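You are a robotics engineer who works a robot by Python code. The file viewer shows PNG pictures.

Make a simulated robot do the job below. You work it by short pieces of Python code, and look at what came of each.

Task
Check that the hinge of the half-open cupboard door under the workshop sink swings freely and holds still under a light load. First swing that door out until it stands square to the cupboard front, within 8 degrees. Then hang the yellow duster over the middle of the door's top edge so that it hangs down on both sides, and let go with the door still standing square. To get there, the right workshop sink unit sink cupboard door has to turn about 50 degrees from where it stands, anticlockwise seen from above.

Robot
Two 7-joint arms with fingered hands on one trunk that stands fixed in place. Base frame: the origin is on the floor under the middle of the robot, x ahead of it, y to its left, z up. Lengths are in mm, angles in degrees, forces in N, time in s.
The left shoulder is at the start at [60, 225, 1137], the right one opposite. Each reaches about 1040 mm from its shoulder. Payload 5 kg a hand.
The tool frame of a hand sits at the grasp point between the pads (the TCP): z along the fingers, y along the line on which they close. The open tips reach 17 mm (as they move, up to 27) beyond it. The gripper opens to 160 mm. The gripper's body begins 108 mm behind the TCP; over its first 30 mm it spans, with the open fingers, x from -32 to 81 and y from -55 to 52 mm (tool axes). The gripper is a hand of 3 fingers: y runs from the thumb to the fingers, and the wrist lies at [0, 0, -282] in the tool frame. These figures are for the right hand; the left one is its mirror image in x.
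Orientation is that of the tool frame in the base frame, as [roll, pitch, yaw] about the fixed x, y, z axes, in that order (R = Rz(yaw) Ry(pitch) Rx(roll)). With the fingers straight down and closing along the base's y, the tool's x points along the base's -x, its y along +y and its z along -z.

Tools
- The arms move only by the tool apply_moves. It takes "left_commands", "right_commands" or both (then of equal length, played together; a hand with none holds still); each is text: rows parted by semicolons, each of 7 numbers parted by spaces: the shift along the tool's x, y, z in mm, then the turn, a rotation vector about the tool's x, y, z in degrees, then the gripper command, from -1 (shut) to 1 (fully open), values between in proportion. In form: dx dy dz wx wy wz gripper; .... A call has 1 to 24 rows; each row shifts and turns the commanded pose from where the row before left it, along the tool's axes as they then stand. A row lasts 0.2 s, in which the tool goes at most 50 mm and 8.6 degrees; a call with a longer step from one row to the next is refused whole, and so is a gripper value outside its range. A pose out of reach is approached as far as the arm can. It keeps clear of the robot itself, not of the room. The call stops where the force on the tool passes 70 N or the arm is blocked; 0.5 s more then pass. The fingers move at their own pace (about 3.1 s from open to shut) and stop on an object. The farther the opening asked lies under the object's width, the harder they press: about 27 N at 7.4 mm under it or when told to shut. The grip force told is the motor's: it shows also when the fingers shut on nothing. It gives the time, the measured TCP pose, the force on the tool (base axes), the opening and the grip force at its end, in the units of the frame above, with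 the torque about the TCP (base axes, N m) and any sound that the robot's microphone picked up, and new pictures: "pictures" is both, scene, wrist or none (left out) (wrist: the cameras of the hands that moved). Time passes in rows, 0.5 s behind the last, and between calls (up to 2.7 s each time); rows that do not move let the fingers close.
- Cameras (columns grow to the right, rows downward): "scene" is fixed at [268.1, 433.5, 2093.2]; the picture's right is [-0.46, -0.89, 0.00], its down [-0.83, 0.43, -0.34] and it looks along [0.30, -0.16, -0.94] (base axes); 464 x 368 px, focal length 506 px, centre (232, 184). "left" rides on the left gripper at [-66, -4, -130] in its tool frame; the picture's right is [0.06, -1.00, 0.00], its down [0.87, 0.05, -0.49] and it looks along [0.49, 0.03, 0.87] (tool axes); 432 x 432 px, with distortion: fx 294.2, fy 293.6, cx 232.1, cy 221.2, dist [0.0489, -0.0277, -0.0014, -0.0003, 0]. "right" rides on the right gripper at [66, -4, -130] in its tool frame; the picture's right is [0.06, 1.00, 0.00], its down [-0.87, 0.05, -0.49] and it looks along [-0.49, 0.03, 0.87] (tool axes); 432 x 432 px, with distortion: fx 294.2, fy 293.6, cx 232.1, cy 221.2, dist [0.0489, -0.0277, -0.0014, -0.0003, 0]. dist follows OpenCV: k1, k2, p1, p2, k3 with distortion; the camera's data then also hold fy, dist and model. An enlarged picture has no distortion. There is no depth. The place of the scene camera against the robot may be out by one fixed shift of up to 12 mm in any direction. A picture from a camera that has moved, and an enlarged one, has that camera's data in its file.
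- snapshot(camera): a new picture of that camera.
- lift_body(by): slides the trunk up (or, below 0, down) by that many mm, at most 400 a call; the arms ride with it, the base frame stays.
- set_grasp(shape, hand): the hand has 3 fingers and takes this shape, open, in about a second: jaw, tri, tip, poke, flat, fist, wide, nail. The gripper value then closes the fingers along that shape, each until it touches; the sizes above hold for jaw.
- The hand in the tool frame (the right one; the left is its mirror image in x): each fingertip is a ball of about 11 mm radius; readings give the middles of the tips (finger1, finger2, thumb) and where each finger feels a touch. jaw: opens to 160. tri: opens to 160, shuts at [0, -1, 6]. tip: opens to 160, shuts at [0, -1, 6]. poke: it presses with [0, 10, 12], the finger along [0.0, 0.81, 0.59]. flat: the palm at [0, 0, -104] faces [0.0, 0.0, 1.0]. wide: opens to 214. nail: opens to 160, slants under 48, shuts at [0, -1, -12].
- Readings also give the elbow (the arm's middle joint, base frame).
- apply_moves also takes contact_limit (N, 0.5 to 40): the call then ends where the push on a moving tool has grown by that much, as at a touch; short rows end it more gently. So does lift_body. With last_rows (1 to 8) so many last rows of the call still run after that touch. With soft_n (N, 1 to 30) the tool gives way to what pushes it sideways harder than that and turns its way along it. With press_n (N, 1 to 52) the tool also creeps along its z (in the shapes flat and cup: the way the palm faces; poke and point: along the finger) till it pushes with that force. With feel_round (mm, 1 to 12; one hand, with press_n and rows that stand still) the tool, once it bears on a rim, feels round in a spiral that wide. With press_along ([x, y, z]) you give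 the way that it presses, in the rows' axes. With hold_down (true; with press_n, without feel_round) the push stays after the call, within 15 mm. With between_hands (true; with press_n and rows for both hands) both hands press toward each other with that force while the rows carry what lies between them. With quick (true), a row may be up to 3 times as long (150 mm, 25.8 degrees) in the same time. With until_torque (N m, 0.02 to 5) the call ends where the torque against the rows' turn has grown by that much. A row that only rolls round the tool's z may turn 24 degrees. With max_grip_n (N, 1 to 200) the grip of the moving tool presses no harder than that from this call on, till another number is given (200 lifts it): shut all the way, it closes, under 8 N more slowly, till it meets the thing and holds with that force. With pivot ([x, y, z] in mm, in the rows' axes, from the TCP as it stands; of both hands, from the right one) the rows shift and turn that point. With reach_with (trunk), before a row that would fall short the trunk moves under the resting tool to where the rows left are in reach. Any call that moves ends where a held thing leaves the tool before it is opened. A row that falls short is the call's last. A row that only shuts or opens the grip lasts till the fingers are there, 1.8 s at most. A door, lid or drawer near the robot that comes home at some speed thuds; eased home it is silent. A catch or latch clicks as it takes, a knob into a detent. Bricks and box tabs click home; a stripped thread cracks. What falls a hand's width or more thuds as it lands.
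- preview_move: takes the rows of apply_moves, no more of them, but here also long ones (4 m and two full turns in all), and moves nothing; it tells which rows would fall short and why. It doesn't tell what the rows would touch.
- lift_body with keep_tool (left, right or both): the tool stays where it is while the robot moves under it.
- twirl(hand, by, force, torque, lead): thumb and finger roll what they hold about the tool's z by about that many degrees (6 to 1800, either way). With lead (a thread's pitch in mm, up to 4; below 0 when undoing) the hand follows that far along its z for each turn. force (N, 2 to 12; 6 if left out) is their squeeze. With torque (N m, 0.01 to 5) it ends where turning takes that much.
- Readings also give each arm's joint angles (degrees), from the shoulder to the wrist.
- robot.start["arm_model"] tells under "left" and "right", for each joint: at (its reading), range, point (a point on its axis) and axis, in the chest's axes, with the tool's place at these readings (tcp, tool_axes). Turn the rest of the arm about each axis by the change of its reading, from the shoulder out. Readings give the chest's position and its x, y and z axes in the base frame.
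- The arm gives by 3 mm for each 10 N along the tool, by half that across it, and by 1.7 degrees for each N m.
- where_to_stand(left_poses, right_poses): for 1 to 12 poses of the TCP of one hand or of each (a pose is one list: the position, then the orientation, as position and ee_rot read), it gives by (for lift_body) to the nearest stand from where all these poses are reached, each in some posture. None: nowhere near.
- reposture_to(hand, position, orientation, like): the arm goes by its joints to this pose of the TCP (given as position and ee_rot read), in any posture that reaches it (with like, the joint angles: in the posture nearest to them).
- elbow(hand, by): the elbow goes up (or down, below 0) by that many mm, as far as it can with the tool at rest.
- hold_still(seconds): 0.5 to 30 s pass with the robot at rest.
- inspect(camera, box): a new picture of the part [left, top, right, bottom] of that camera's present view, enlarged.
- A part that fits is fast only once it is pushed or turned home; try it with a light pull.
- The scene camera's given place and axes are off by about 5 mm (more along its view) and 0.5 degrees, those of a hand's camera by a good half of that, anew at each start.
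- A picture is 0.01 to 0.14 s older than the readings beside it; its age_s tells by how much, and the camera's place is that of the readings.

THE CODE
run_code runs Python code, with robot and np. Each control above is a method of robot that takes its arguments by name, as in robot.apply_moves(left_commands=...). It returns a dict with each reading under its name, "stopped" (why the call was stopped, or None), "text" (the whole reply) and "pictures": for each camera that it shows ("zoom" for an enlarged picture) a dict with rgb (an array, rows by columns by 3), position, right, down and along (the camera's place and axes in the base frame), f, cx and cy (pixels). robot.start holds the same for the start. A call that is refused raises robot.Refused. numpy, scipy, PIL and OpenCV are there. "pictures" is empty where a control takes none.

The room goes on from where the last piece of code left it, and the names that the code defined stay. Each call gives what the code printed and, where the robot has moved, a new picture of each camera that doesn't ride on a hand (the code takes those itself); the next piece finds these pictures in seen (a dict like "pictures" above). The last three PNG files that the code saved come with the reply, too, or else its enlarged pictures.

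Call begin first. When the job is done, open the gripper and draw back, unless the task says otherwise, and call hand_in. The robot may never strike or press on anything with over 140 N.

Request:
begin()

```text
The code runs in /workdir/runs/start0.
time: 0.0
left_position: [580.4, 413.4, 1162.4]
left_ee_rot: [-179.9, 0.0, 179.9]
left_ft_force: [0.1, -0.2, 0.1]
left_moment: [-0.03, -0.01, -0.03]
left_grip_width: 159.9
left_gripper_force: 0.2
left_shape: jaw
left_fingertips: [[-14.8, 91.6, 5.4], [14.6, 91.4, 6.4], [-0.1, -93.2, 5.3]]
left_joint angles: [4.4, 19.6, -4.8, 78.7, -47.0, 94.7, 55.8]
left_elbow: [231.8, 364.9, 1474.9]
right_position: [524.4, -91.7, 1077.6]
right_ee_rot: [-180.0, 0.0, 179.9]
right_ft_force: [-1.4, 0.2, -0.4]
right_moment: [0.0, 0.0, 0.02]
right_grip_width: 159.7
right_gripper_force: 0.0
right_shape: jaw
right_fingertips: [[16.3, 89.9, 8.2], [-14.7, 89.2, 7.6], [0.4, -92.3, 4.7]]
right_joint angles: [-17.6, 24.8, 7.5, 103.3, -44.8, 74.2, -72.9]
right_elbow: [253.2, -281.8, 1490.1]
trunk travel left (down, up): [-525.0, 65.0]
chest position: [1.0, -0.7, 1137.2]
chest axes: [[1.0, -0.0002, -0.0001], [0.0002, 1.0, -0.0001], [0.0001, 0.0001, 1.0]]
at 0 s; pictures: scene
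```

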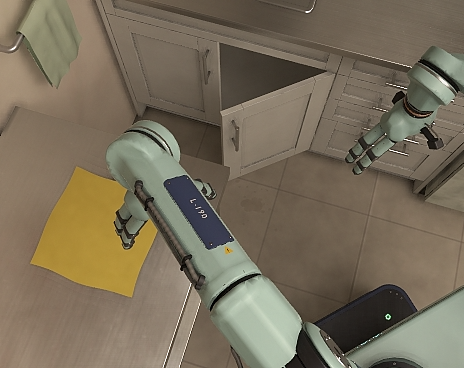

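```python
import numpy as np, json
from PIL import Image
st=robot.start
for k,v in st.items():
    if k not in ('pictures','text'): print(k, v)
print({k:{a:b for a,b in v.items() if a!='rgb'} for k,v in st['pictures'].items()})
def save(p,name,scale=2):
    im=Image.fromarray(np.asarray(p['rgb']).astype(np.uint8))
    im=im.resize((im.width*scale,im.height*scale),Image.LANCZOS); im.save(name)
L0=robot.snapshot(camera='left')['pictures']['left']
R0=robot.snapshot(camera='right')['pictures']['right']
S0=st['pictures']['scene']
save(S0,'s.png',3);save(L0,'l.png');save(R0,'r.png')
print({a:b for a,b in L0.items() if a!='rgb'})
print({a:b for a,b in R0.items() if a!='rgb'})
```

```text
stopped None
time 0.0
left_position [580.4, 413.4, 1162.4]
left_ee_rot [-179.9, 0.0, 179.9]
left_ft_force [0.1, -0.2, 0.1]
left_moment [-0.03, -0.01, -0.03]
left_grip_width 159.9
left_gripper_force 0.2
left_shape jaw
left_fingertips [[-14.8, 91.6, 5.4], [14.6, 91.4, 6.4], [-0.1, -93.2, 5.3]]
left_joint angles [4.4, 19.6, -4.8, 78.7, -47.0, 94.7, 55.8]
left_elbow [231.8, 364.9, 1474.9]
right_position [524.4, -91.7, 1077.6]
right_ee_rot [-180.0, 0.0, 179.9]
right_ft_force [-1.4, 0.2, -0.4]
right_moment [0.0, 0.0, 0.02]
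right_grip_width 159.7
right_gripper_force 0.0
right_shape jaw
right_fingertips [[16.3, 89.9, 8.2], [-14.7, 89.2, 7.6], [0.4, -92.3, 4.7]]
right_joint angles [-17.6, 24.8, 7.5, 103.3, -44.8, 74.2, -72.9]
right_elbow [253.2, -281.8, 1490.1]
trunk travel left (down, up) [-525.0, 65.0]
chest position [1.0, -0.7, 1137.2]
chest axes [[1.0, -0.0002, -0.0001], [0.0002, 1.0, -0.0001], [0.0001, 0.0001, 1.0]]
arm_model {'left': {'at': [4.39, 19.61, -4.78, 78.74, -47.03, 94.66, 55.78], 'range': [[-129.0, 129.0], [-84.0, 118.0], [-147.0, 147.0], [2.0, 147.0], [-164.0, 164.0], [-164.0, 164.0], [-172.0, 172.0]], 'point': [[59.9, 166.2, -160.3], [59.9, 224.7, 0.1], [100.2, 266.6, 105.7], [230.4, 365.3, 337.7], [346.6, 389.4, 352.6], [581.4, 413.0, 307.2], [581.4, 413.0, 237.2]], 'axis': [[-0.0001, 0.3428, 0.9394], [-0.0764, 0.9366, -0.3418], [-0.3345, -0.3471, -0.8762], [-0.1545, 0.9373, -0.3123], [-0.9771, -0.0981, 0.189], [-0.4871, 0.716, 0.5001], [-0.0003, -0.0001, 1.0]], 'slides': [False, False, False, False, False, False, False], 'tcp': [581.5, 413.0, 25.5], 'tool_axes': [[-1.0, 0.0, -0.0003], [0.0, 1.0, 0.0001], [0.0003, 0.0001, -1.0]]}, 'right': {'at': [-17.59, 24.81, 7.53, 103.29, -44.79, 74.23, -72.91], 'range': [[-129.0, 129.0], [-84.0, 118.0], [-147.0, 147.0], [2.0, 147.0], [-164.0, 164.0], [-164.0, 164.0], [-172.0, 172.0]], 'point': [[59.9, -166.3, -160.4], [59.9, -224.9, 0.1], [108.1, -248.1, 108.1], [252.4, -282.0, 350.1], [354.5, -223.0, 330.5], [523.7, -91.8, 221.5], [523.7, -91.8, 151.5]], 'axis': [[0.0001, 0.343, -0.9394], [-0.3022, 0.8954, 0.3269], [0.3999, -0.1922, 0.8962], [-0.4131, 0.835, 0.3634], [0.7044, 0.5459, -0.4537], [-0.2537, 0.8281, -0.5], [0.0002, 0.0003, -1.0]], 'slides': [False, False, False, False, False, False, False], 'tcp': [523.8, -91.7, -60.3], 'tool_axes':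 [[-1.0, 0.0009, -0.0002], [0.0009, 1.0, 0.0003], [0.0002, 0.0003, -1.0]]}}
{'scene': {'position': array([ 268.1,  433.5, 2093.2]), 'right': array([-0.4617, -0.887 ,  0.    ]), 'down': array([-0.8339,  0.434 , -0.3408]), 'along': array([ 0.3023, -0.1574, -0.9401]), 'f': 505.5, 'cx': 232.0, 'cy': 184.0, 'age_s': 0.072}, 'right': {'position': array([ 456.8,  -96.6, 1206.1]), 'right': array([-0.0608,  0.9981,  0.0017]), 'down': array([0.8698, 0.0521, 0.4906]), 'along': array([ 0.4896,  0.0314, -0.8714]), 'f': 294.2, 'cx': 232.1, 'cy': 221.2, 'fy': 293.6, 'dist': array([ 0.0489, -0.0277, -0.0014, -0.0003,  0.    ]), 'model': 'radial', 'age_s': 0.042}, 'left': {'position': array([ 647. ,  407.6, 1294.2]), 'right': array([-6.32e-02, -9.98e-01,  5.00e-04]), 'down': array([-0.8697,  0.0554,  0.4905]), 'along': array([-0.4895,  0.0305, -0.8715]), 'f': 294.2, 'cx': 232.1, 'cy': 221.2, 'fy': 293.6, 'dist': array([ 0.0489, -0.0277, -0.0014, -0.0003,  0.    ]), 'model': 'radial', 'age_s': 0.016}}
{'position': array([ 647. ,  407.6, 1294.2]), 'right': array([-6.32e-02, -9.98e-01,  5.00e-04]), 'down': array([-0.8697,  0.0554,  0.4905]), 'along': array([-0.4895,  0.0305, -0.8715]), 'f': 294.2, 'cx': 232.1, 'cy': 221.2, 'fy': 293.6, 'dist': array([ 0.0489, -0.0277, -0.0014, -0.0003,  0.    ]), 'model': 'radial', 'age_s': 0.016}
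{'position': array([ 456.8,  -96.6, 1206.1]), 'right': array([-0.0608,  0.9981,  0.0017]), 'down': array([0.8698, 0.0521, 0.4906]), 'along': array([ 0.4896,  0.0314, -0.8714]), 'f': 294.2, 'cx': 232.1, 'cy': 221.2, 'fy': 293.6, 'dist': array([ 0.0489, -0.0277, -0.0014, -0.0003,  0.    ]), 'model': 'radial', 'age_s': 0.042}
at 0 s; pictures: s.png, l.png, r.png
```

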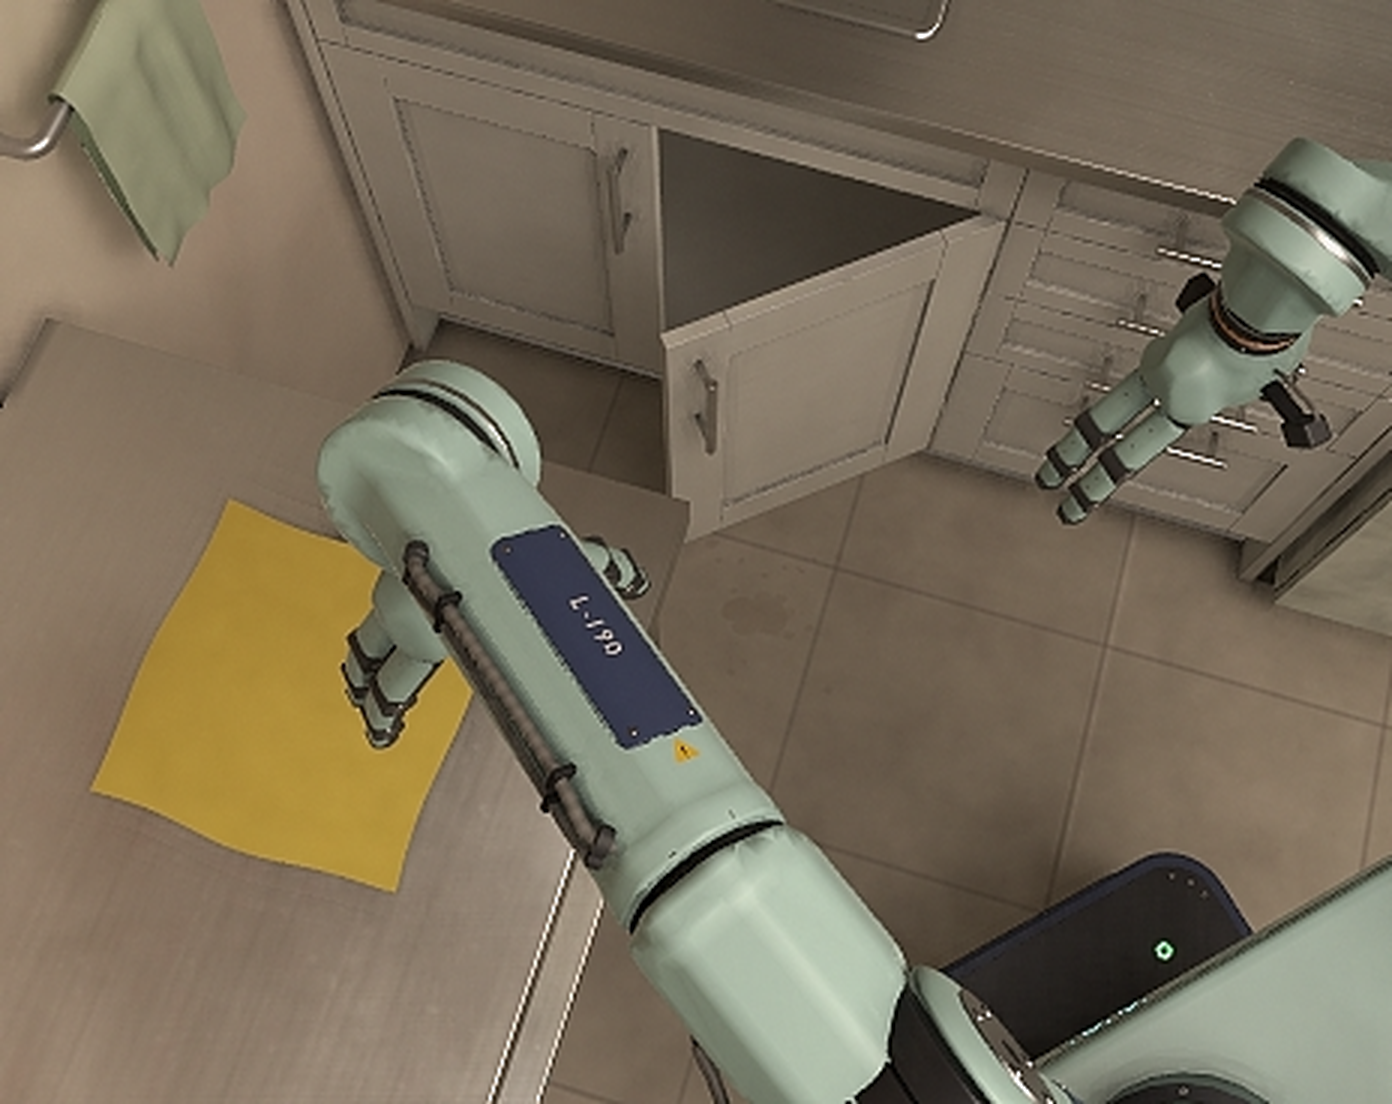

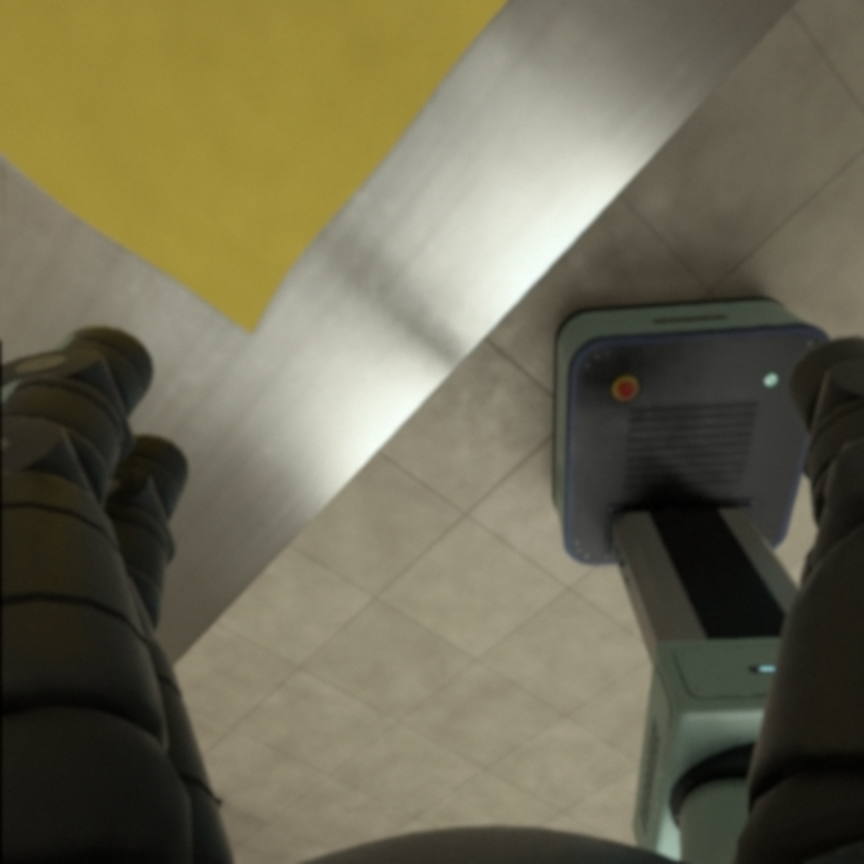

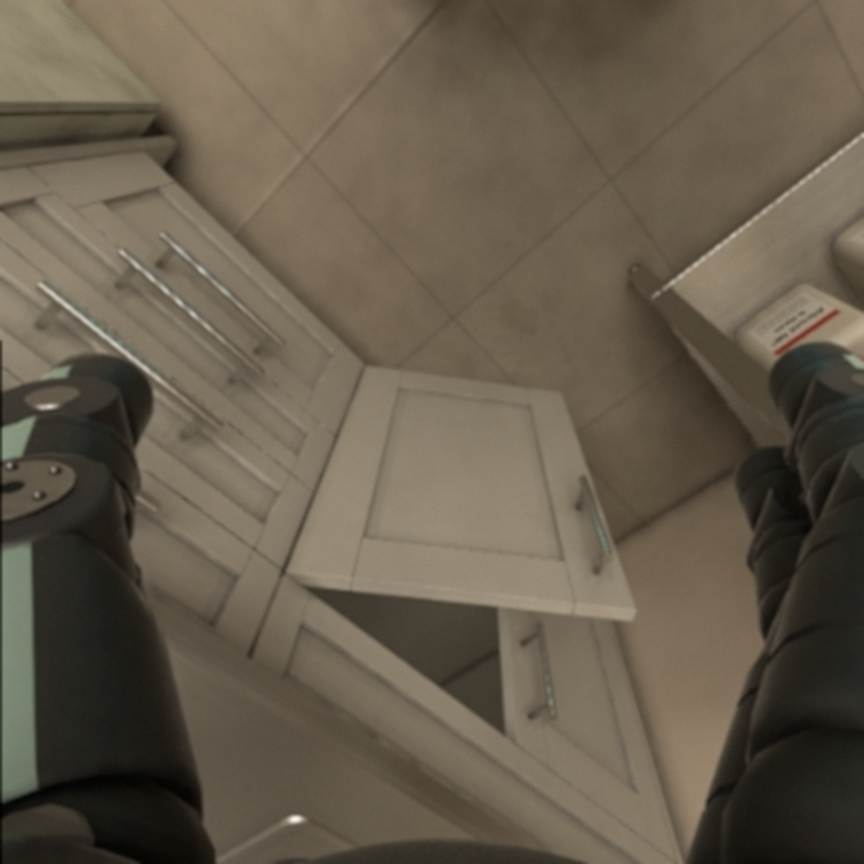

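```python
import cv2
from scipy.spatial.transform import Rotation as Rot
np.set_printoptions(precision=1,suppress=True,linewidth=150)
def ray(p,u,v,s=1):
    # u,v in picture scaled by s
    u=(u+0.5)/s-0.5; v=(v+0.5)/s-0.5
    f=p['f']; fy=p.get('fy',f)
    if 'dist' in p and p['dist'] is not None:
        K=np.array([[f,0,p['cx']],[0,fy,p['cy']],[0,0,1.]])
        x,y=cv2.undistortPoints(np.array([[[u,v]]],float),K,np.array(p['dist'],float))[0,0]
    else: x,y=(u-p['cx'])/f,(v-p['cy'])/fy
    d=np.array(p['along'])+x*np.array(p['right'])+y*np.array(p['down'])
    return np.array(p['position'],float),d/np.linalg.norm(d)
def tri(*rays):
    A=np.zeros((3,3));b=np.zeros(3)
    for o,d in rays:
        M=np.eye(3)-np.outer(d,d);A+=M;b+=M@o
    x=np.linalg.solve(A,b)
    return x,np.array([np.linalg.norm(np.cross(x-o,d)) for o,d in rays])
def onz(r,z):
    o,d=r; return o+d*(z-o[2])/d[2]
def proj(p,X,s=1):
    X=np.array(X,float)-p['position']
    z=X@p['along'];x=X@p['right']/z;y=X@p['down']/z
    f=p['f']; fy=p.get('fy',f)
    if 'dist' in p and p['dist'] is not None:
        k1,k2,p1,p2,k3=p['dist'];r2=x*x+y*y;g=1+k1*r2+k2*r2*r2+k3*r2**3
        x,y=x*g+2*p1*x*y+p2*(r2+2*x*x), y*g+p1*(r2+2*y*y)+2*p2*x*y
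    return np.array([(x*f+p['cx']+.5)*s-.5,(y*fy+p['cy']+.5)*s-.5])
for n,a,b in [('free top outer',(667,346),(636,610)),('free top inner',(663,334),(633,620)),('hinge top',(1005,222),(287,573)),('hinge bot',(925,450),(364,366)),('handle top',(702,361),(610,553)),('handle bot',(711,452),(583,476)),('left door top corner',(656,127),(505,735)),('drawer bot right',(1230,535),(148,153)),('floor cross',(835,567),(456,319)),('floor cross2',(1109,647),(304,154))]:
    print(n,*tri(ray(S0,*a,3),ray(R0,*b,2)))
print('duster',*tri(ray(S0,396,891,3),ray(L0,254,333,2)))
z1=robot.inspect(camera='scene',box=[200,30,350,190])['pictures']['zoom']
z2=robot.inspect(camera='right',box=[130,170,330,370])['pictures']['zoom']
print(z1['rgb'].shape,z2['rgb'].shape)
save(z1,'z1.png',1);save(z2,'z2.png',1)
```

```text
free top outer [924.1 125.5 724.1] [4.8 4.8]
free top inner [936.3 123.6 727.4] [4.6 4.6]
hinge top [ 882.6 -249.3  736.9] [5.2 5.2]
hinge bot [ 902.  -263.7  109.3] [7.9 7.9]
handle top [903.5  97.4 672. ] [8.7 8.7]
handle bot [880.9  96.7 517.1] [5.5 5.5]
left door top corner [1176.4    7.4  705.1] [7.2 7.2]
drawer bot right [ 552.1 -516.   264.4] [22.8 22.8]
floor cross [834.8 -88.7  -6.3] [4.4 4.4]
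floor cross2 [ 550.3 -396.   -55.4] [2.5 2.5]
duster [515.9 570.1 879.9] [1.3 1.3]
(368, 464, 3) (432, 432, 3)
at 0 s; pictures: z1.png, z2.png
```

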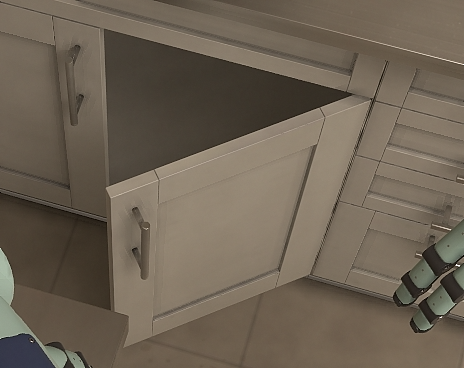

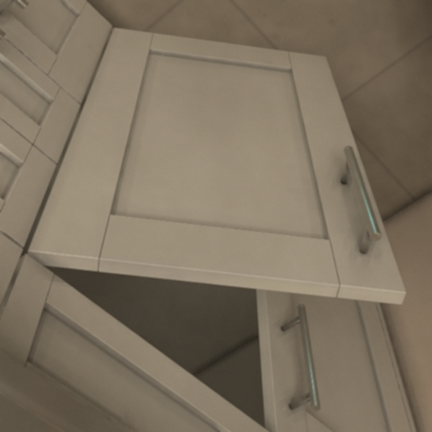

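```python
def ang(a,b): return np.degrees(np.arctan2(b[1]-a[1],b[0]-a[0]))
a=onz(ray(S0,1005,222,3),725);b=onz(ray(S0,656,127,3),725);c=onz(ray(S0,318,40,3),725);d=onz(ray(S0,667,346,3),725)
print(a,b,c,d,ang(a,b),ang(a,c),ang(a,d))
a=onz(ray(S0,1235,203,3),900);b=onz(ray(S0,450,0,3),900);print('counter',a,b,ang(a,b))
for n,uv in [('tablecorner',(688,503)),('table far',(50,319)),('table near',(540,1100)),('d1',(231,499)),('d2',(92,790)),('d3',(396,891)),('d4edge',(473,695))]:
    print(n,onz(ray(S0,*uv,3),880))
last=dict(st)
def upd(r):
    global last
    for k,v in r.items():
        if k.startswith(('left_','right_','chest','trunk','time')): last[k]=v
    return r
def Rm(e): return Rot.from_euler('xyz',e,degrees=True).as_matrix()
def eul(R): return Rot.from_matrix(R).as_euler('xyz',degrees=True)
def pose(h): return np.array(last[h+'_position'],float),Rm(last[h+'_ee_rot'])
def frame(z,y):
    z=np.array(z,float);z/=np.linalg.norm(z);y=np.array(y,float);y-=z*(y@z);y/=np.linalg.norm(y)
    return np.column_stack([np.cross(y,z),y,z])
def hdir(a): return np.array([np.cos(np.radians(a)),np.sin(np.radians(a)),0])
def mkrows(p0,R0,wps,g,step=35,astep=7):
    rows=[];p=np.array(p0,float);R=R0.copy()
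    for (p1,R1) in wps:
        p1=np.array(p1,float)
        rv=Rot.from_matrix(R.T@R1).as_rotvec()
        n=max(1,int(np.ceil(max(np.linalg.norm(p1-p)/step,np.degrees(np.linalg.norm(rv))/astep)-1e-6)))
        dp=(p1-p)/n
        for i in range(n):
            rows.append([*(R.T@dp),*np.degrees(rv/n),g]);R=R@Rot.from_rotvec(rv/n).as_matrix()
        p=p1
    return rows
def txt(rows): return '; '.join(' '.join('%.3f'%x for x in r) for r in rows)
def show(r,h):
    print('t',r.get('time'),'stopped',r.get('stopped'),{k[len(h)+1:]:v for k,v in r.items() if k.startswith(h+'_')},'chest',r.get('chest position'))
    for l in r['text'].split('\n'):
        if not l.startswith(('left_','right_','time','chest','trunk')): print('  |',l)
def move(h,wps,g,step=35,astep=7,tail=0,verbose=True,**kw):
    rows=mkrows(*pose(h),wps,g,step,astep)+[[0,0,0,0,0,0,g]]*tail
    for i in range(0,len(rows),24):
        r=upd(robot.apply_moves(**{h+'_commands':txt(rows[i:i+24])},**kw))
        if r['stopped']: break
    if verbose: show(r,h)
    return r
def prev(h,wps,g=1,step=50,astep=8.5):
    rows=mkrows(*pose(h),wps,g,step,astep)
    if len(rows)>24: rows=mkrows(*pose(h),wps,g,step*3,astep*3)
    r=robot.preview_move(**{h+'_commands':txt(rows)}); print(len(rows),r['text']); return r
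def snap(c): return robot.snapshot(camera=c)['pictures'][c]
def zoom(c,box): return robot.inspect(camera=c,box=box)['pictures']['zoom']
H=np.array([885,-250,0.])
def hpose(th,tilt,sgn,r=347,off=35,z=600):
    # door angle th; outer normal th+90
    p=H+r*hdir(th)+off*hdir(th+90)+[0,0,z]
    zz=-hdir(th+90)*np.cos(np.radians(tilt))-np.array([0,0,1])*np.sin(np.radians(tilt))
    return p,frame(zz,sgn*hdir(th))
for tilt in (0,20,35,50):
  for sgn in (1,-1):
    ps=[[*hpose(t,tilt,sgn)[0],*eul(hpose(t,tilt,sgn)[1])] for t in (84,100,117,134)]
    print(tilt,sgn,robot.where_to_stand(right_poses=[[float(x) for x in p] for p in ps])['text'])
```

```text
[ 885.3 -249.7  725. ] [1157.7   19.8  725. ] [1428.9  296.6  725. ] [919.2 128.7 725. ] 44.68450174658684 45.14210702262353 84.87817270498027
counter [ 726.5 -359.1  900. ] [1265.   183.1  900. ] 45.20149382546432
tablecorner [702.4 216.1 880. ]
table far [1126.5  644.1  880. ]
table near [324.4 537.3 880. ]
d1 [887.6 563.9 880. ]
d2 [703.1 756.3 880. ]
d3 [516.6 571.3 880. ]
d4edge [633.1 451.3 880. ]
solution.py:74: UserWarning: Gimbal lock detected. Setting third angle to zero since it is not possible to uniquely determine all angles.
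0 1 by: -500.0
0 -1 by: -500.0
20 1 by: -400.0
20 -1 by: -400.0
35 1 by: -300.0
35 -1 by: -300.0
50 1 by: None
50 -1 by: None
at 0 s; pictures: scene
```

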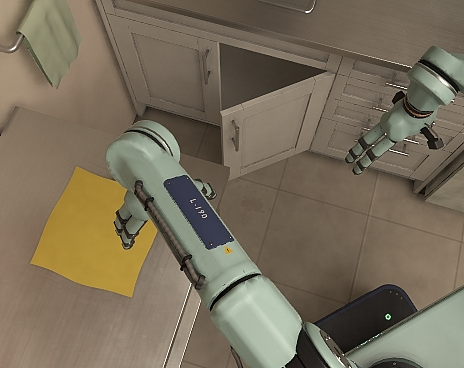

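```python
p,R=pose('left')
prev('left',[([380,430,1330],R)])
r=move('left',[([380,430,1330],R)],1)
S1=snap('scene');save(S1,'s.png',3)
```

```text
6 every row is in reach
left fingertips at the last pose, as now bent (base frame): [[396.0, 520.0, 1324.0], [366.0, 520.0, 1324.0], [381.0, 337.0, 1325.0]]
t 2.1 stopped None {'position': [380.0, 428.0, 1329.8], 'ee_rot': [-180.0, 0.3, 180.0], 'ft_force': [-0.2, 0.6, 0.2], 'moment': [0.0, 0.02, 0.0], 'grip_width': 159.9, 'gripper_force': 0.1, 'shape': 'jaw', 'fingertips': [[-14.8, 91.6, 5.4], [14.6, 91.4, 6.4], [-0.1, -93.2, 5.3]], 'joint angles': [0.9, -7.9, -3.4, 85.8, -63.8, 123.7, 38.6], 'elbow': [41.9, 363.5, 1514.7]} chest [1.1, -0.7, 1137.2]
  | left joints allow a turn about the tool's z of: [210.0, -130.0]
at 2 s; pictures: scene, s.png
```

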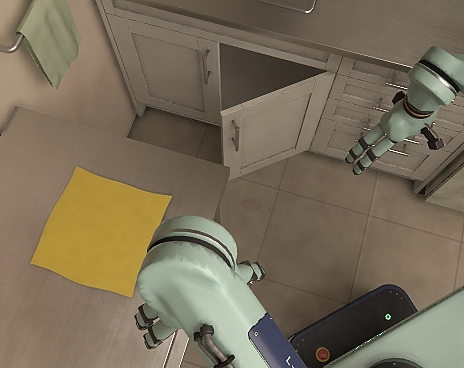

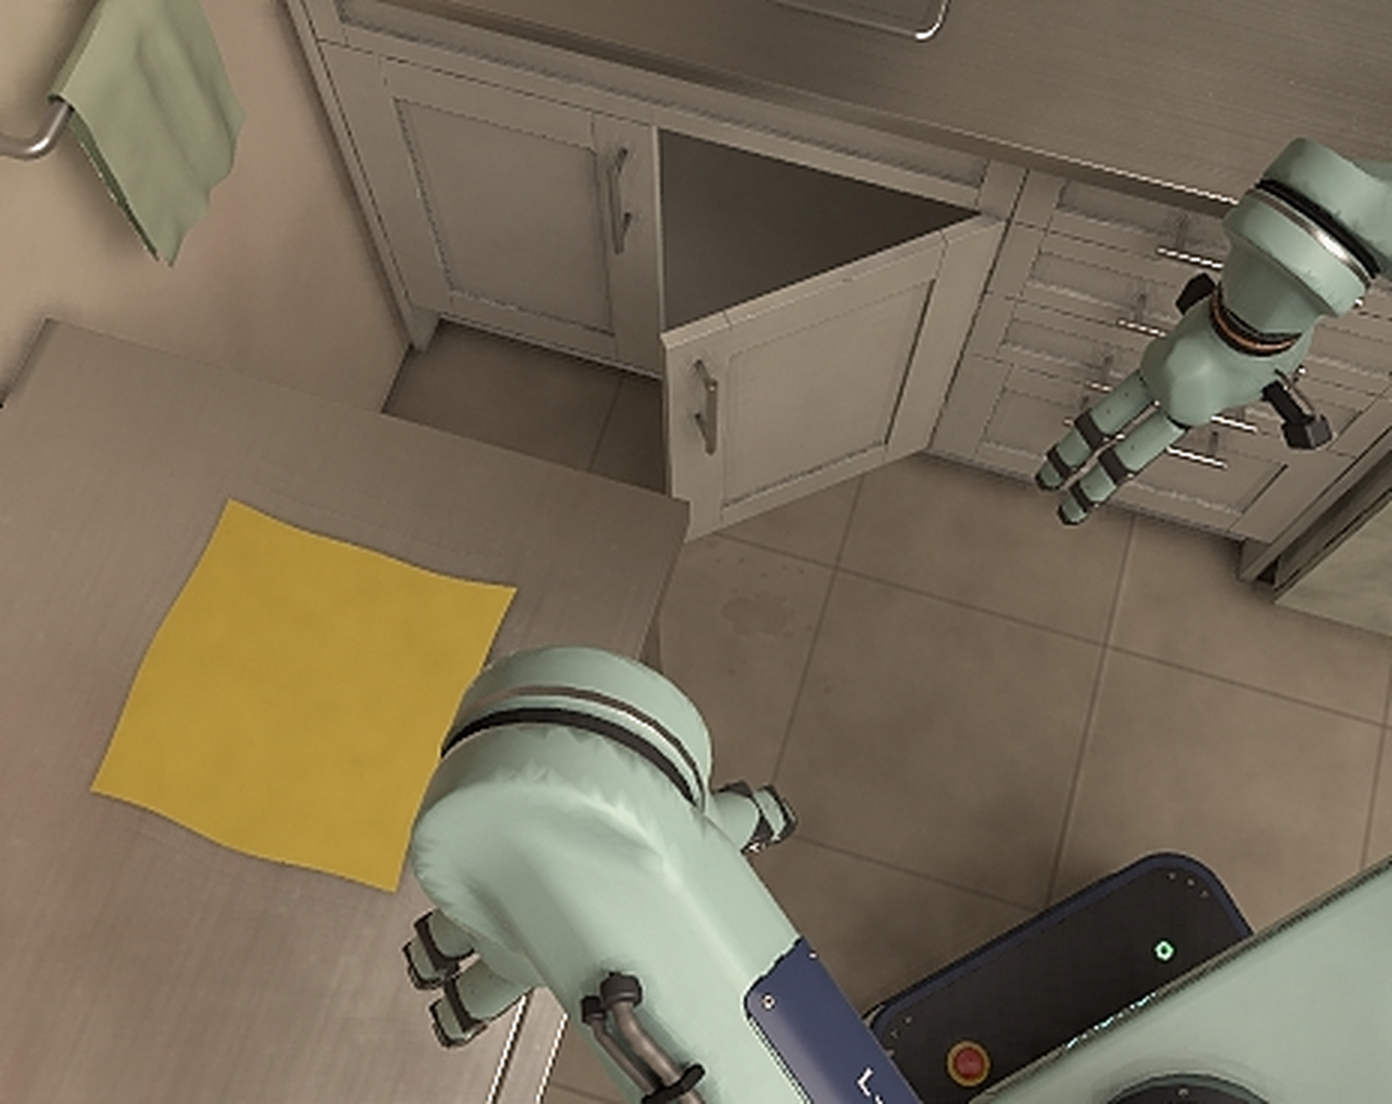

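```python
p,R=pose('right')
R1=Rot.from_euler('z',-100,degrees=True).as_matrix()@R
prev('right',[([480,-150,1120],R1)])
r=move('right',[([480,-150,1120],R1)],1,tail=2)
R1p=snap('right');save(R1p,'r.png')
```

```text
12 every row is in reach
right fingertips at the last pose, as now bent (base frame): [[571.0, -151.0, 1112.0], [566.0, -181.0, 1112.0], [389.0, -134.0, 1114.0]]
t 5.6 stopped None {'position': [480.1, -148.8, 1118.5], 'ee_rot': [179.9, -0.2, 79.7], 'ft_force': [0.2, -0.2, -0.2], 'mean force': [0.15, -0.21, -0.06], 'moment': [0.0, -0.02, 0.01], 'grip_width': 159.7, 'gripper_force': 0.1, 'shape': 'jaw', 'fingertips': [[16.3, 89.9, 8.2], [-14.8, 91.1, 5.8], [0.4, -92.3, 4.7]], 'joint angles': [-26.7, 13.4, -6.8, 109.7, -40.5, 76.8, 17.7], 'elbow': [179.1, -305.6, 1512.6]} chest [1.1, -0.7, 1137.2]
  | right joints allow a turn about the tool's z of: [160.0, -190.0]
at 6 s; pictures: scene, r.png
```

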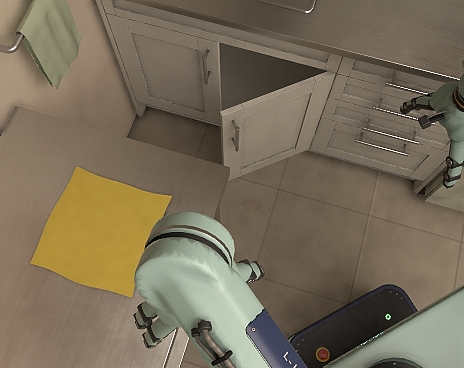

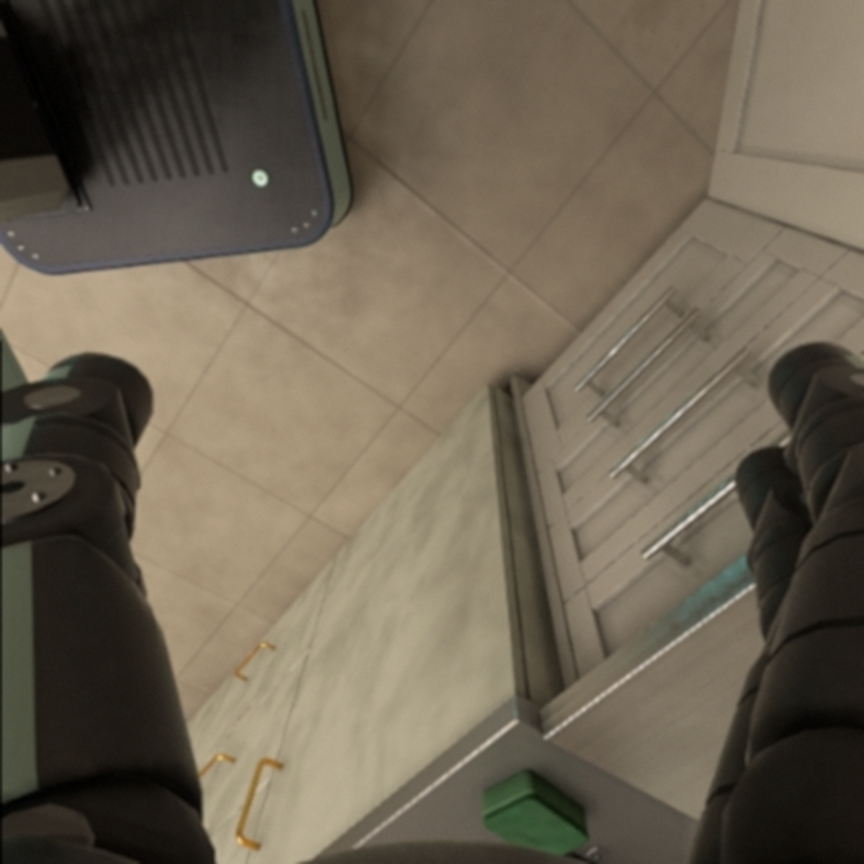

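```python
_,Rg=hpose(85,30,1)
prev('right',[([680,30,970],Rg)],0)
r=move('right',[([680,30,970],Rg)],0,tail=2)
R2p=snap('right');save(R2p,'r.png')
```

```text
13 every row is in reach
right fingertips at the last pose, as now bent (base frame): [[685.0, 118.0, 953.0], [699.0, 117.0, 979.0], [675.0, -63.0, 967.0]]
t 9.4 stopped None {'position': [678.9, 30.4, 969.6], 'ee_rot': [-179.2, 60.0, 176.0], 'ft_force': [0.2, -0.2, -0.3], 'mean force': [0.41, 0.01, -0.21], 'moment': [-0.02, -0.01, -0.02], 'grip_width': 79.6, 'gripper_force': 0.0, 'shape': 'jaw', 'fingertips': [[15.3, 50.6, 6.0], [-15.4, 50.5, 6.0], [-0.5, -52.4, 5.2]], 'joint angles': [-48.9, 53.8, -18.7, 116.2, -138.7, 52.2, 52.8], 'elbow': [298.1, -56.5, 1421.4]} chest [0.9, -0.8, 1137.2]
  | right joints allow a turn about the tool's z of: [170.0, -290.0]
at 9 s; pictures: scene, r.png
```

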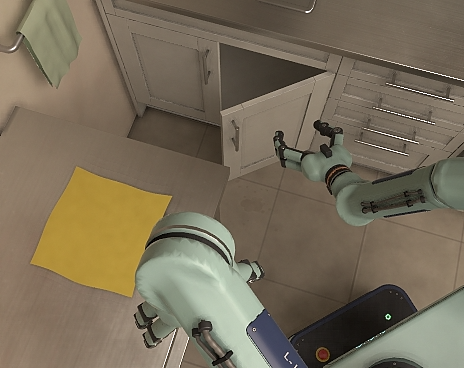

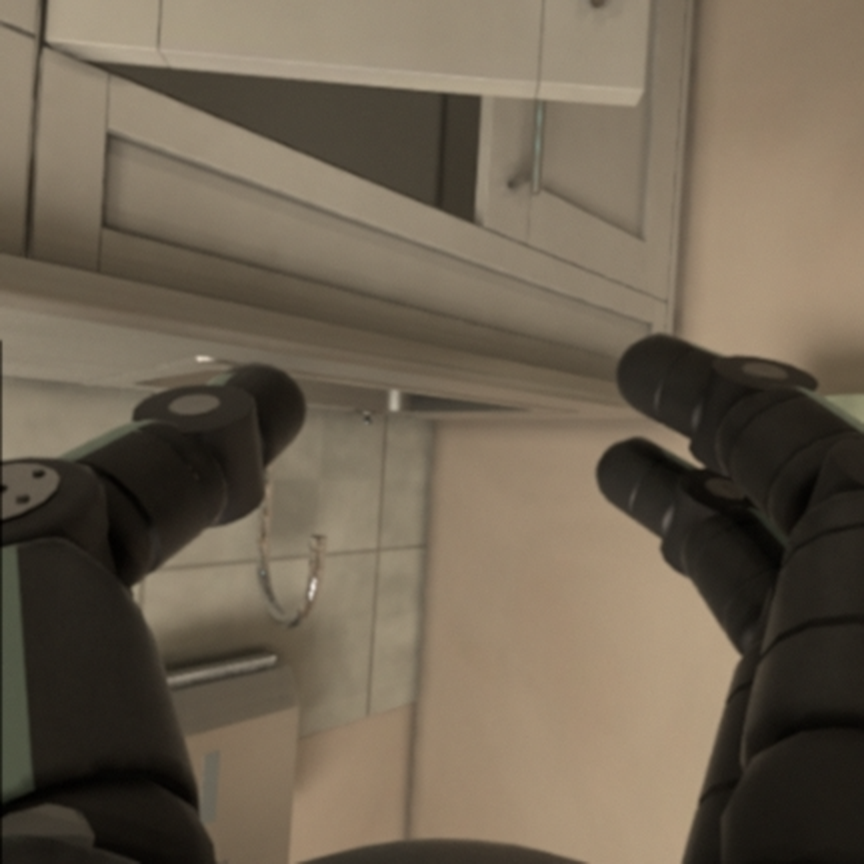

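```python
r=upd(robot.lift_body(by=-200));show(r,'right');print(r['left_position'])
R3p=snap('right');save(R3p,'r3.png')
r=upd(robot.lift_body(by=-130));show(r,'right');print(r['left_position'])
R4p=snap('right');save(R4p,'r4.png')
```

```text
t 12.4 stopped None {'position': [679.4, 29.7, 769.4], 'ee_rot': [-179.3, 60.0, 175.9], 'ft_force': [1.2, -0.4, 0.2], 'moment': [-0.01, -0.04, -0.01], 'grip_width': 79.6, 'gripper_force': 0.0, 'shape': 'jaw', 'fingertips': [[15.3, 50.6, 6.0], [-15.4, 50.5, 6.0], [-0.5, -52.4, 5.2]], 'joint angles': [-49.5, 54.0, -19.3, 116.3, -138.8, 51.8, 53.5], 'elbow': [296.4, -55.1, 1218.0]} chest [-0.5, -1.3, 937.7]
[382.6, 428.2, 1129.6]
t 14.5 stopped None {'position': [679.8, 29.2, 639.4], 'ee_rot': [-179.3, 60.0, 175.9], 'ft_force': [-0.1, -0.8, 0.2], 'moment': [-0.03, 0.0, -0.03], 'grip_width': 79.6, 'gripper_force': 0.2, 'shape': 'jaw', 'fingertips': [[15.3, 50.6, 6.0], [-15.4, 50.5, 6.0], [-0.5, -52.4, 5.2]], 'joint angles': [-49.4, 53.9, -19.2, 116.3, -138.8, 51.8, 53.4], 'elbow': [296.9, -57.1, 1090.9]} chest [0.7, -0.6, 807.7]
[381.3, 429.6, 1000.1]
at 15 s; pictures: scene, r3.png, r4.png
```

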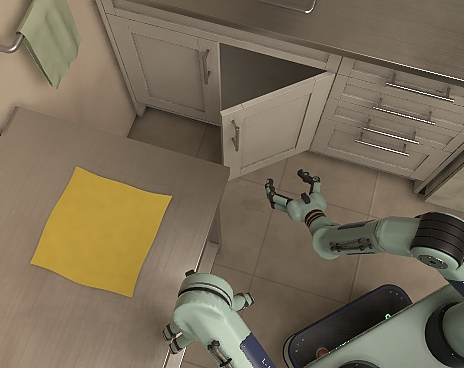

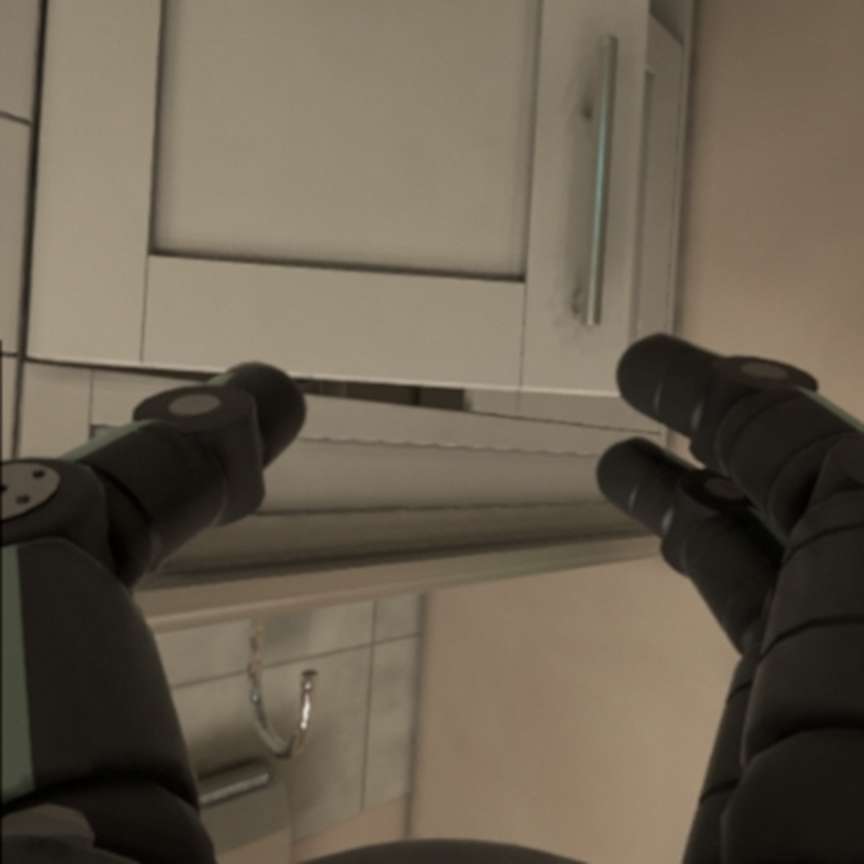

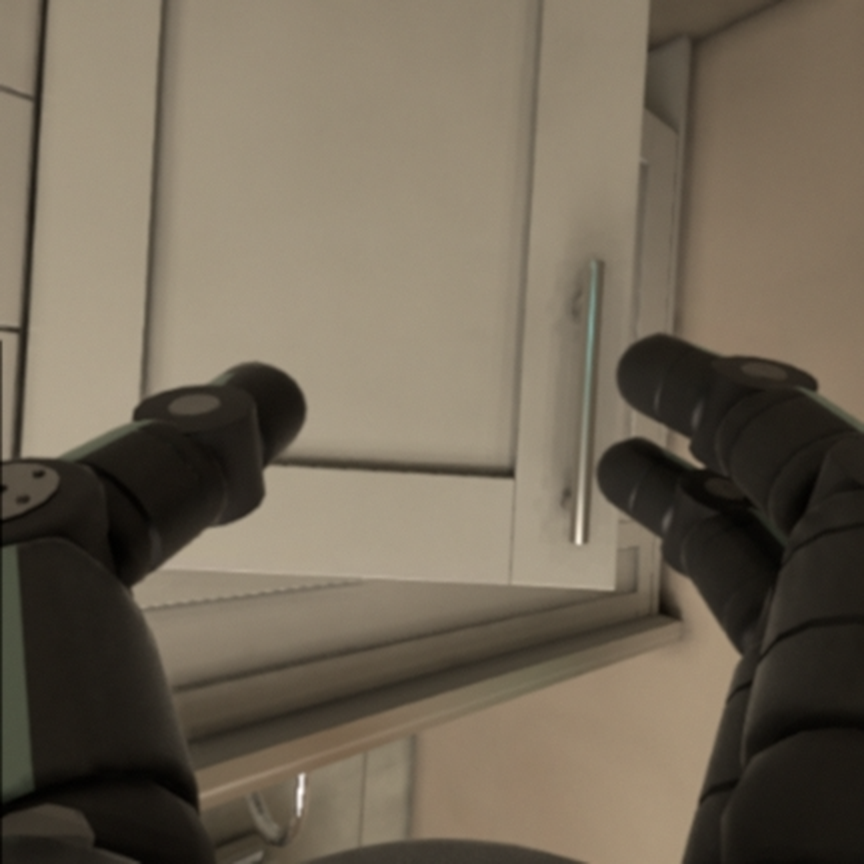

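```python
for n,obs in [('bar top',[(R3p,592,323,2),(R4p,579,544,2)]),('bar bot',[(R3p,610,38,2),(R4p,597,261,2)]),
 ('bar top+',[(R3p,592,323,2),(R4p,579,544,2),(R2p,598,2,2),(S0,702,361,3)]),
 ('bar top+S',[(R3p,592,323,2),(R4p,579,544,2),(S0,702,361,3)]),
 ('bar bot+',[(R3p,610,38,2),(R4p,597,261,2),(R0,583,476,2)]),
 ('panel corner',[(R3p,525,282,2),(R4p,514,478,2),(R0,563,561,2)]),
 ('stile top',[(R3p,520,387,2),(R4p,510,584,2),(R2p,539,88,2)]),
 ('free top',[(R4p,614,589,2),(R2p,643,91,2),(R0,636,610,2)]),
 ('hinge top',[(R3p,26,357,2),(R2p,46,42,2),(R0,287,573,2)]),
 ('stile2 top',[(R3p,141,362,2),(R2p,160,52,2),(R0,352,580,2)]),
 ('free top inner',[(R2p,638,105,2),(R0,633,620,2),(S0,663,334,3)]),
 ]:
    print(n,*tri(*[ray(*o) for o in obs]))
```

```text
bar top [880.5  91.4 698.4] [0.4 0.4]
bar bot [883.1  92.4 532.3] [0.7 0.7]
bar top+ [900.7  93.1 697.4] [3.6 4.3 7.8 5.3]
bar top+S [899.7  95.7 697.5] [3.9 3.8 2.9]
bar bot+ [876.3  91.  535.3] [1.5 1.3 1.1]
panel corner [916.4  51.7 664.3] [1.4 1.8 2.3]
stile top [928.5  54.1 734.1] [1.8 1.5 0.8]
free top [924.6 121.5 733.4] [1.4 3.6 3. ]
hinge top [ 891.2 -255.   736. ] [1.3 3.7 2.8]
stile2 top [ 899.7 -187.9  734. ] [1.2 4.  3.3]
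free top inner [932.6 122.2 736.5] [5.1 4.1 7.4]
at 15 s; pictures: none, as the robot has not moved
```

```python
bar=np.array([881,92,612.])
_,Rg=hpose(85,27,1)
pre=bar+70*hdir(175)+[0,0,15]
prev('right',[(pre,Rg),(bar+8*hdir(-5),Rg)],-0.2)
r=move('right',[(pre,Rg)],-0.2,step=25,tail=2)
R5p=snap('right');save(R5p,'r.png')
print(proj(R5p,[881,92,698],2),proj(R5p,[881,92,533],2))
```

```text
5 every row is in reach
right fingertips at the last pose, as now bent (base frame): [[891.0, 142.0, 596.0], [905.0, 141.0, 622.0], [888.0, 40.0, 609.0]]
t 16.4 stopped None {'position': [810.2, 98.5, 626.0], 'ee_rot': [179.6, 62.7, 174.7], 'ft_force': [-0.1, -0.2, 0.2], 'mean force': [0.57, 0.15, -0.04], 'moment': [0.02, 0.03, 0.01], 'grip_width': 63.7, 'gripper_force': 0.0, 'shape': 'jaw', 'fingertips': [[15.3, 41.7, 5.7], [-15.1, 42.0, 5.8], [0.5, -44.5, 5.4]], 'joint angles': [-43.5, 68.3, -18.4, 84.8, -123.8, 43.3, 37.9], 'elbow': [347.0, -23.2, 1003.1]} chest [0.7, -0.5, 807.7]
  | right joints allow a turn about the tool's z of: [170.0, -310.0]
[445.5 609.8] [469.  157.5]
at 16 s; pictures: scene, r.png
```

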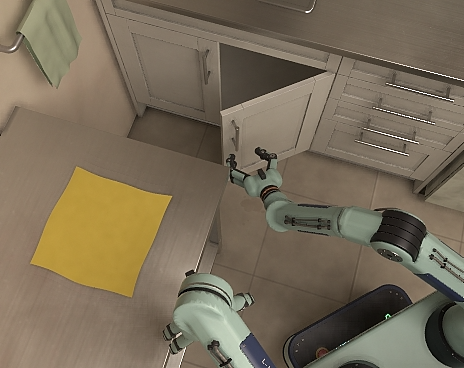

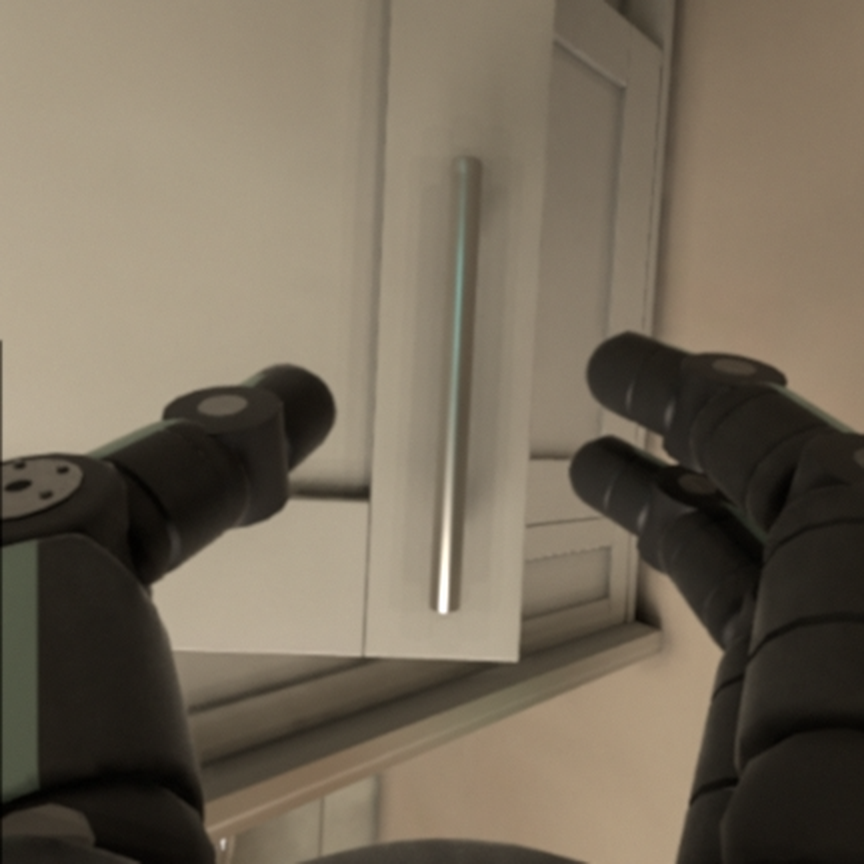

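```python
for n,obs in [('bar top',[(R3p,592,323,2),(R4p,579,544,2),(R5p,444,612,2)]),('bar bot',[(R3p,610,38,2),(R4p,597,261,2),(R5p,468,157,2)]),
 ('panel corner',[(R3p,525,282,2),(R4p,514,478,2),(R5p,369,501,2)]),
 ('stile top',[(R3p,520,387,2),(R4p,510,584,2),(R5p,363,657,2)]),
 ('free top',[(R4p,614,589,2),(R2p,643,91,2),(R5p,518,661,2)])]:
    print(n,*tri(*[ray(*o) for o in obs]))
tgt=np.array([882,92,612.])+5*hdir(-5)
r=move('right',[(tgt,Rg)],-0.4,step=12,tail=2,contact_limit=5)
R6p=snap('right');save(R6p,'r.png')
```

```text
bar top [880.2  91.4 698.4] [0.5 0.4 0.2]
bar bot [881.8  92.  532.8] [0.7 0.9 0.5]
panel corner [920.2  52.9 664.5] [0.7 0.8 0.4]
stile top [918.8  53.9 733.4] [1.  1.  0.4]
free top [929.6 122.7 734.3] [1.2 0.8 0.5]
t 20.1 stopped None {'position': [888.3, 92.6, 612.9], 'ee_rot': [-179.9, 63.0, 175.0], 'ft_force': [0.2, 0.2, 0.2], 'mean force': [0.22, 0.04, -0.6], 'moment': [0.0, 0.01, 0.02], 'grip_width': 47.8, 'gripper_force': 0.1, 'shape': 'jaw', 'fingertips': [[14.7, 33.5, 5.8], [-15.1, 33.9, 5.1], [0.6, -35.3, 4.8]], 'joint angles': [-36.7, 75.6, -17.9, 67.2, -115.3, 37.6, 26.5], 'elbow': [385.4, -31.2, 945.8]} chest [0.7, -0.6, 807.7]
  | right joints allow a turn about the tool's z of: [180.0, -200.0]
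at 20 s; pictures: scene, r.png
```

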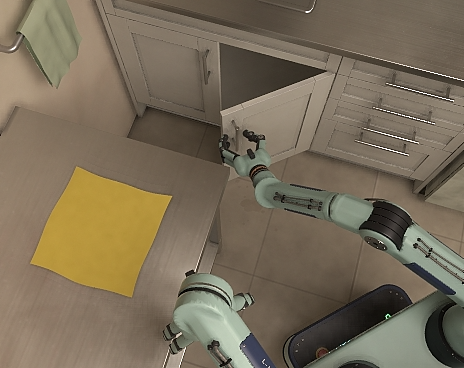

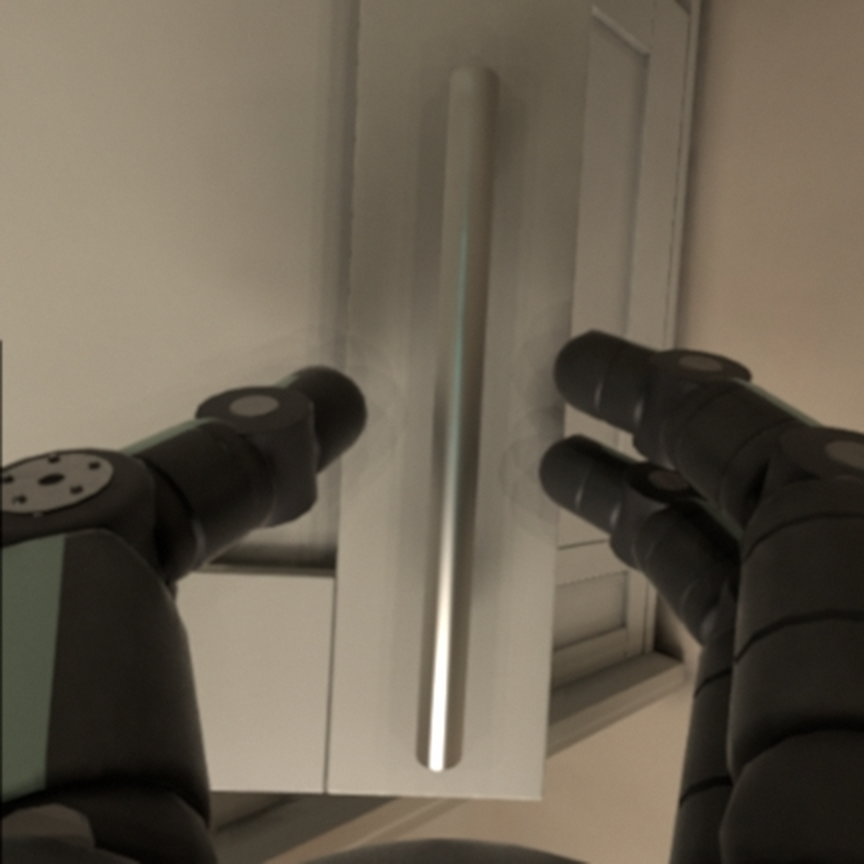

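```python
p,R=pose('right')
r=move('right',[(p+2*hdir(-5),R)],-0.4,step=12,verbose=False)
r=upd(robot.apply_moves(right_commands='0 0 0 0 0 0 -1;0 0 0 0 0 0 -1;0 0 0 0 0 0 -1;0 0 0 0 0 0 -1',max_grip_n=15));show(r,'right')
R7p=snap('right');save(R7p,'r.png')
Hh=np.array([895,-253,0.])
def Rz(a): return Rot.from_euler('z',a,degrees=True).as_matrix()
def arc(h,da,n):
    p,R=pose(h);return [(Hh+Rz(da*i/n)@(p-Hh),Rz(da*i/n)@R) for i in range(1,n+1)]
p_start,R_start=pose('right')
prev('right',arc('right',50,10),-1)
```

```text
t 23.4 stopped None {'position': [890.3, 92.6, 612.1], 'ee_rot': [179.9, 63.2, 175.0], 'ft_force': [-0.6, -0.5, -1.1], 'mean force': [0.01, -0.07, 0.04], 'moment': [0.05, -0.05, 0.07], 'grip_width': 0.0, 'gripper_force': 10.7, 'shape': 'jaw', 'fingertips': [[14.9, 7.9, 5.3], [-14.7, 5.8, 3.6], [-0.2, -7.7, 3.3]], 'touch': [[17.8, 3.1, -0.7], [-17.2, 1.0, 11.5], [0.8, -5.7, -7.4]], 'joint angles': [-36.4, 75.8, -17.9, 66.7, -115.2, 37.4, 26.4], 'elbow': [389.3, -33.4, 943.7]} chest [0.7, -0.6, 807.7]
  | right joints allow a turn about the tool's z of: [180.0, -200.0]
10 every row is in reach
right fingertips at the last pose, as now bent (base frame): [[619.0, -30.0, 597.0], [630.0, -23.0, 624.0], [633.0, -38.0, 611.0]]
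at 23 s; pictures: scene, r.png
```

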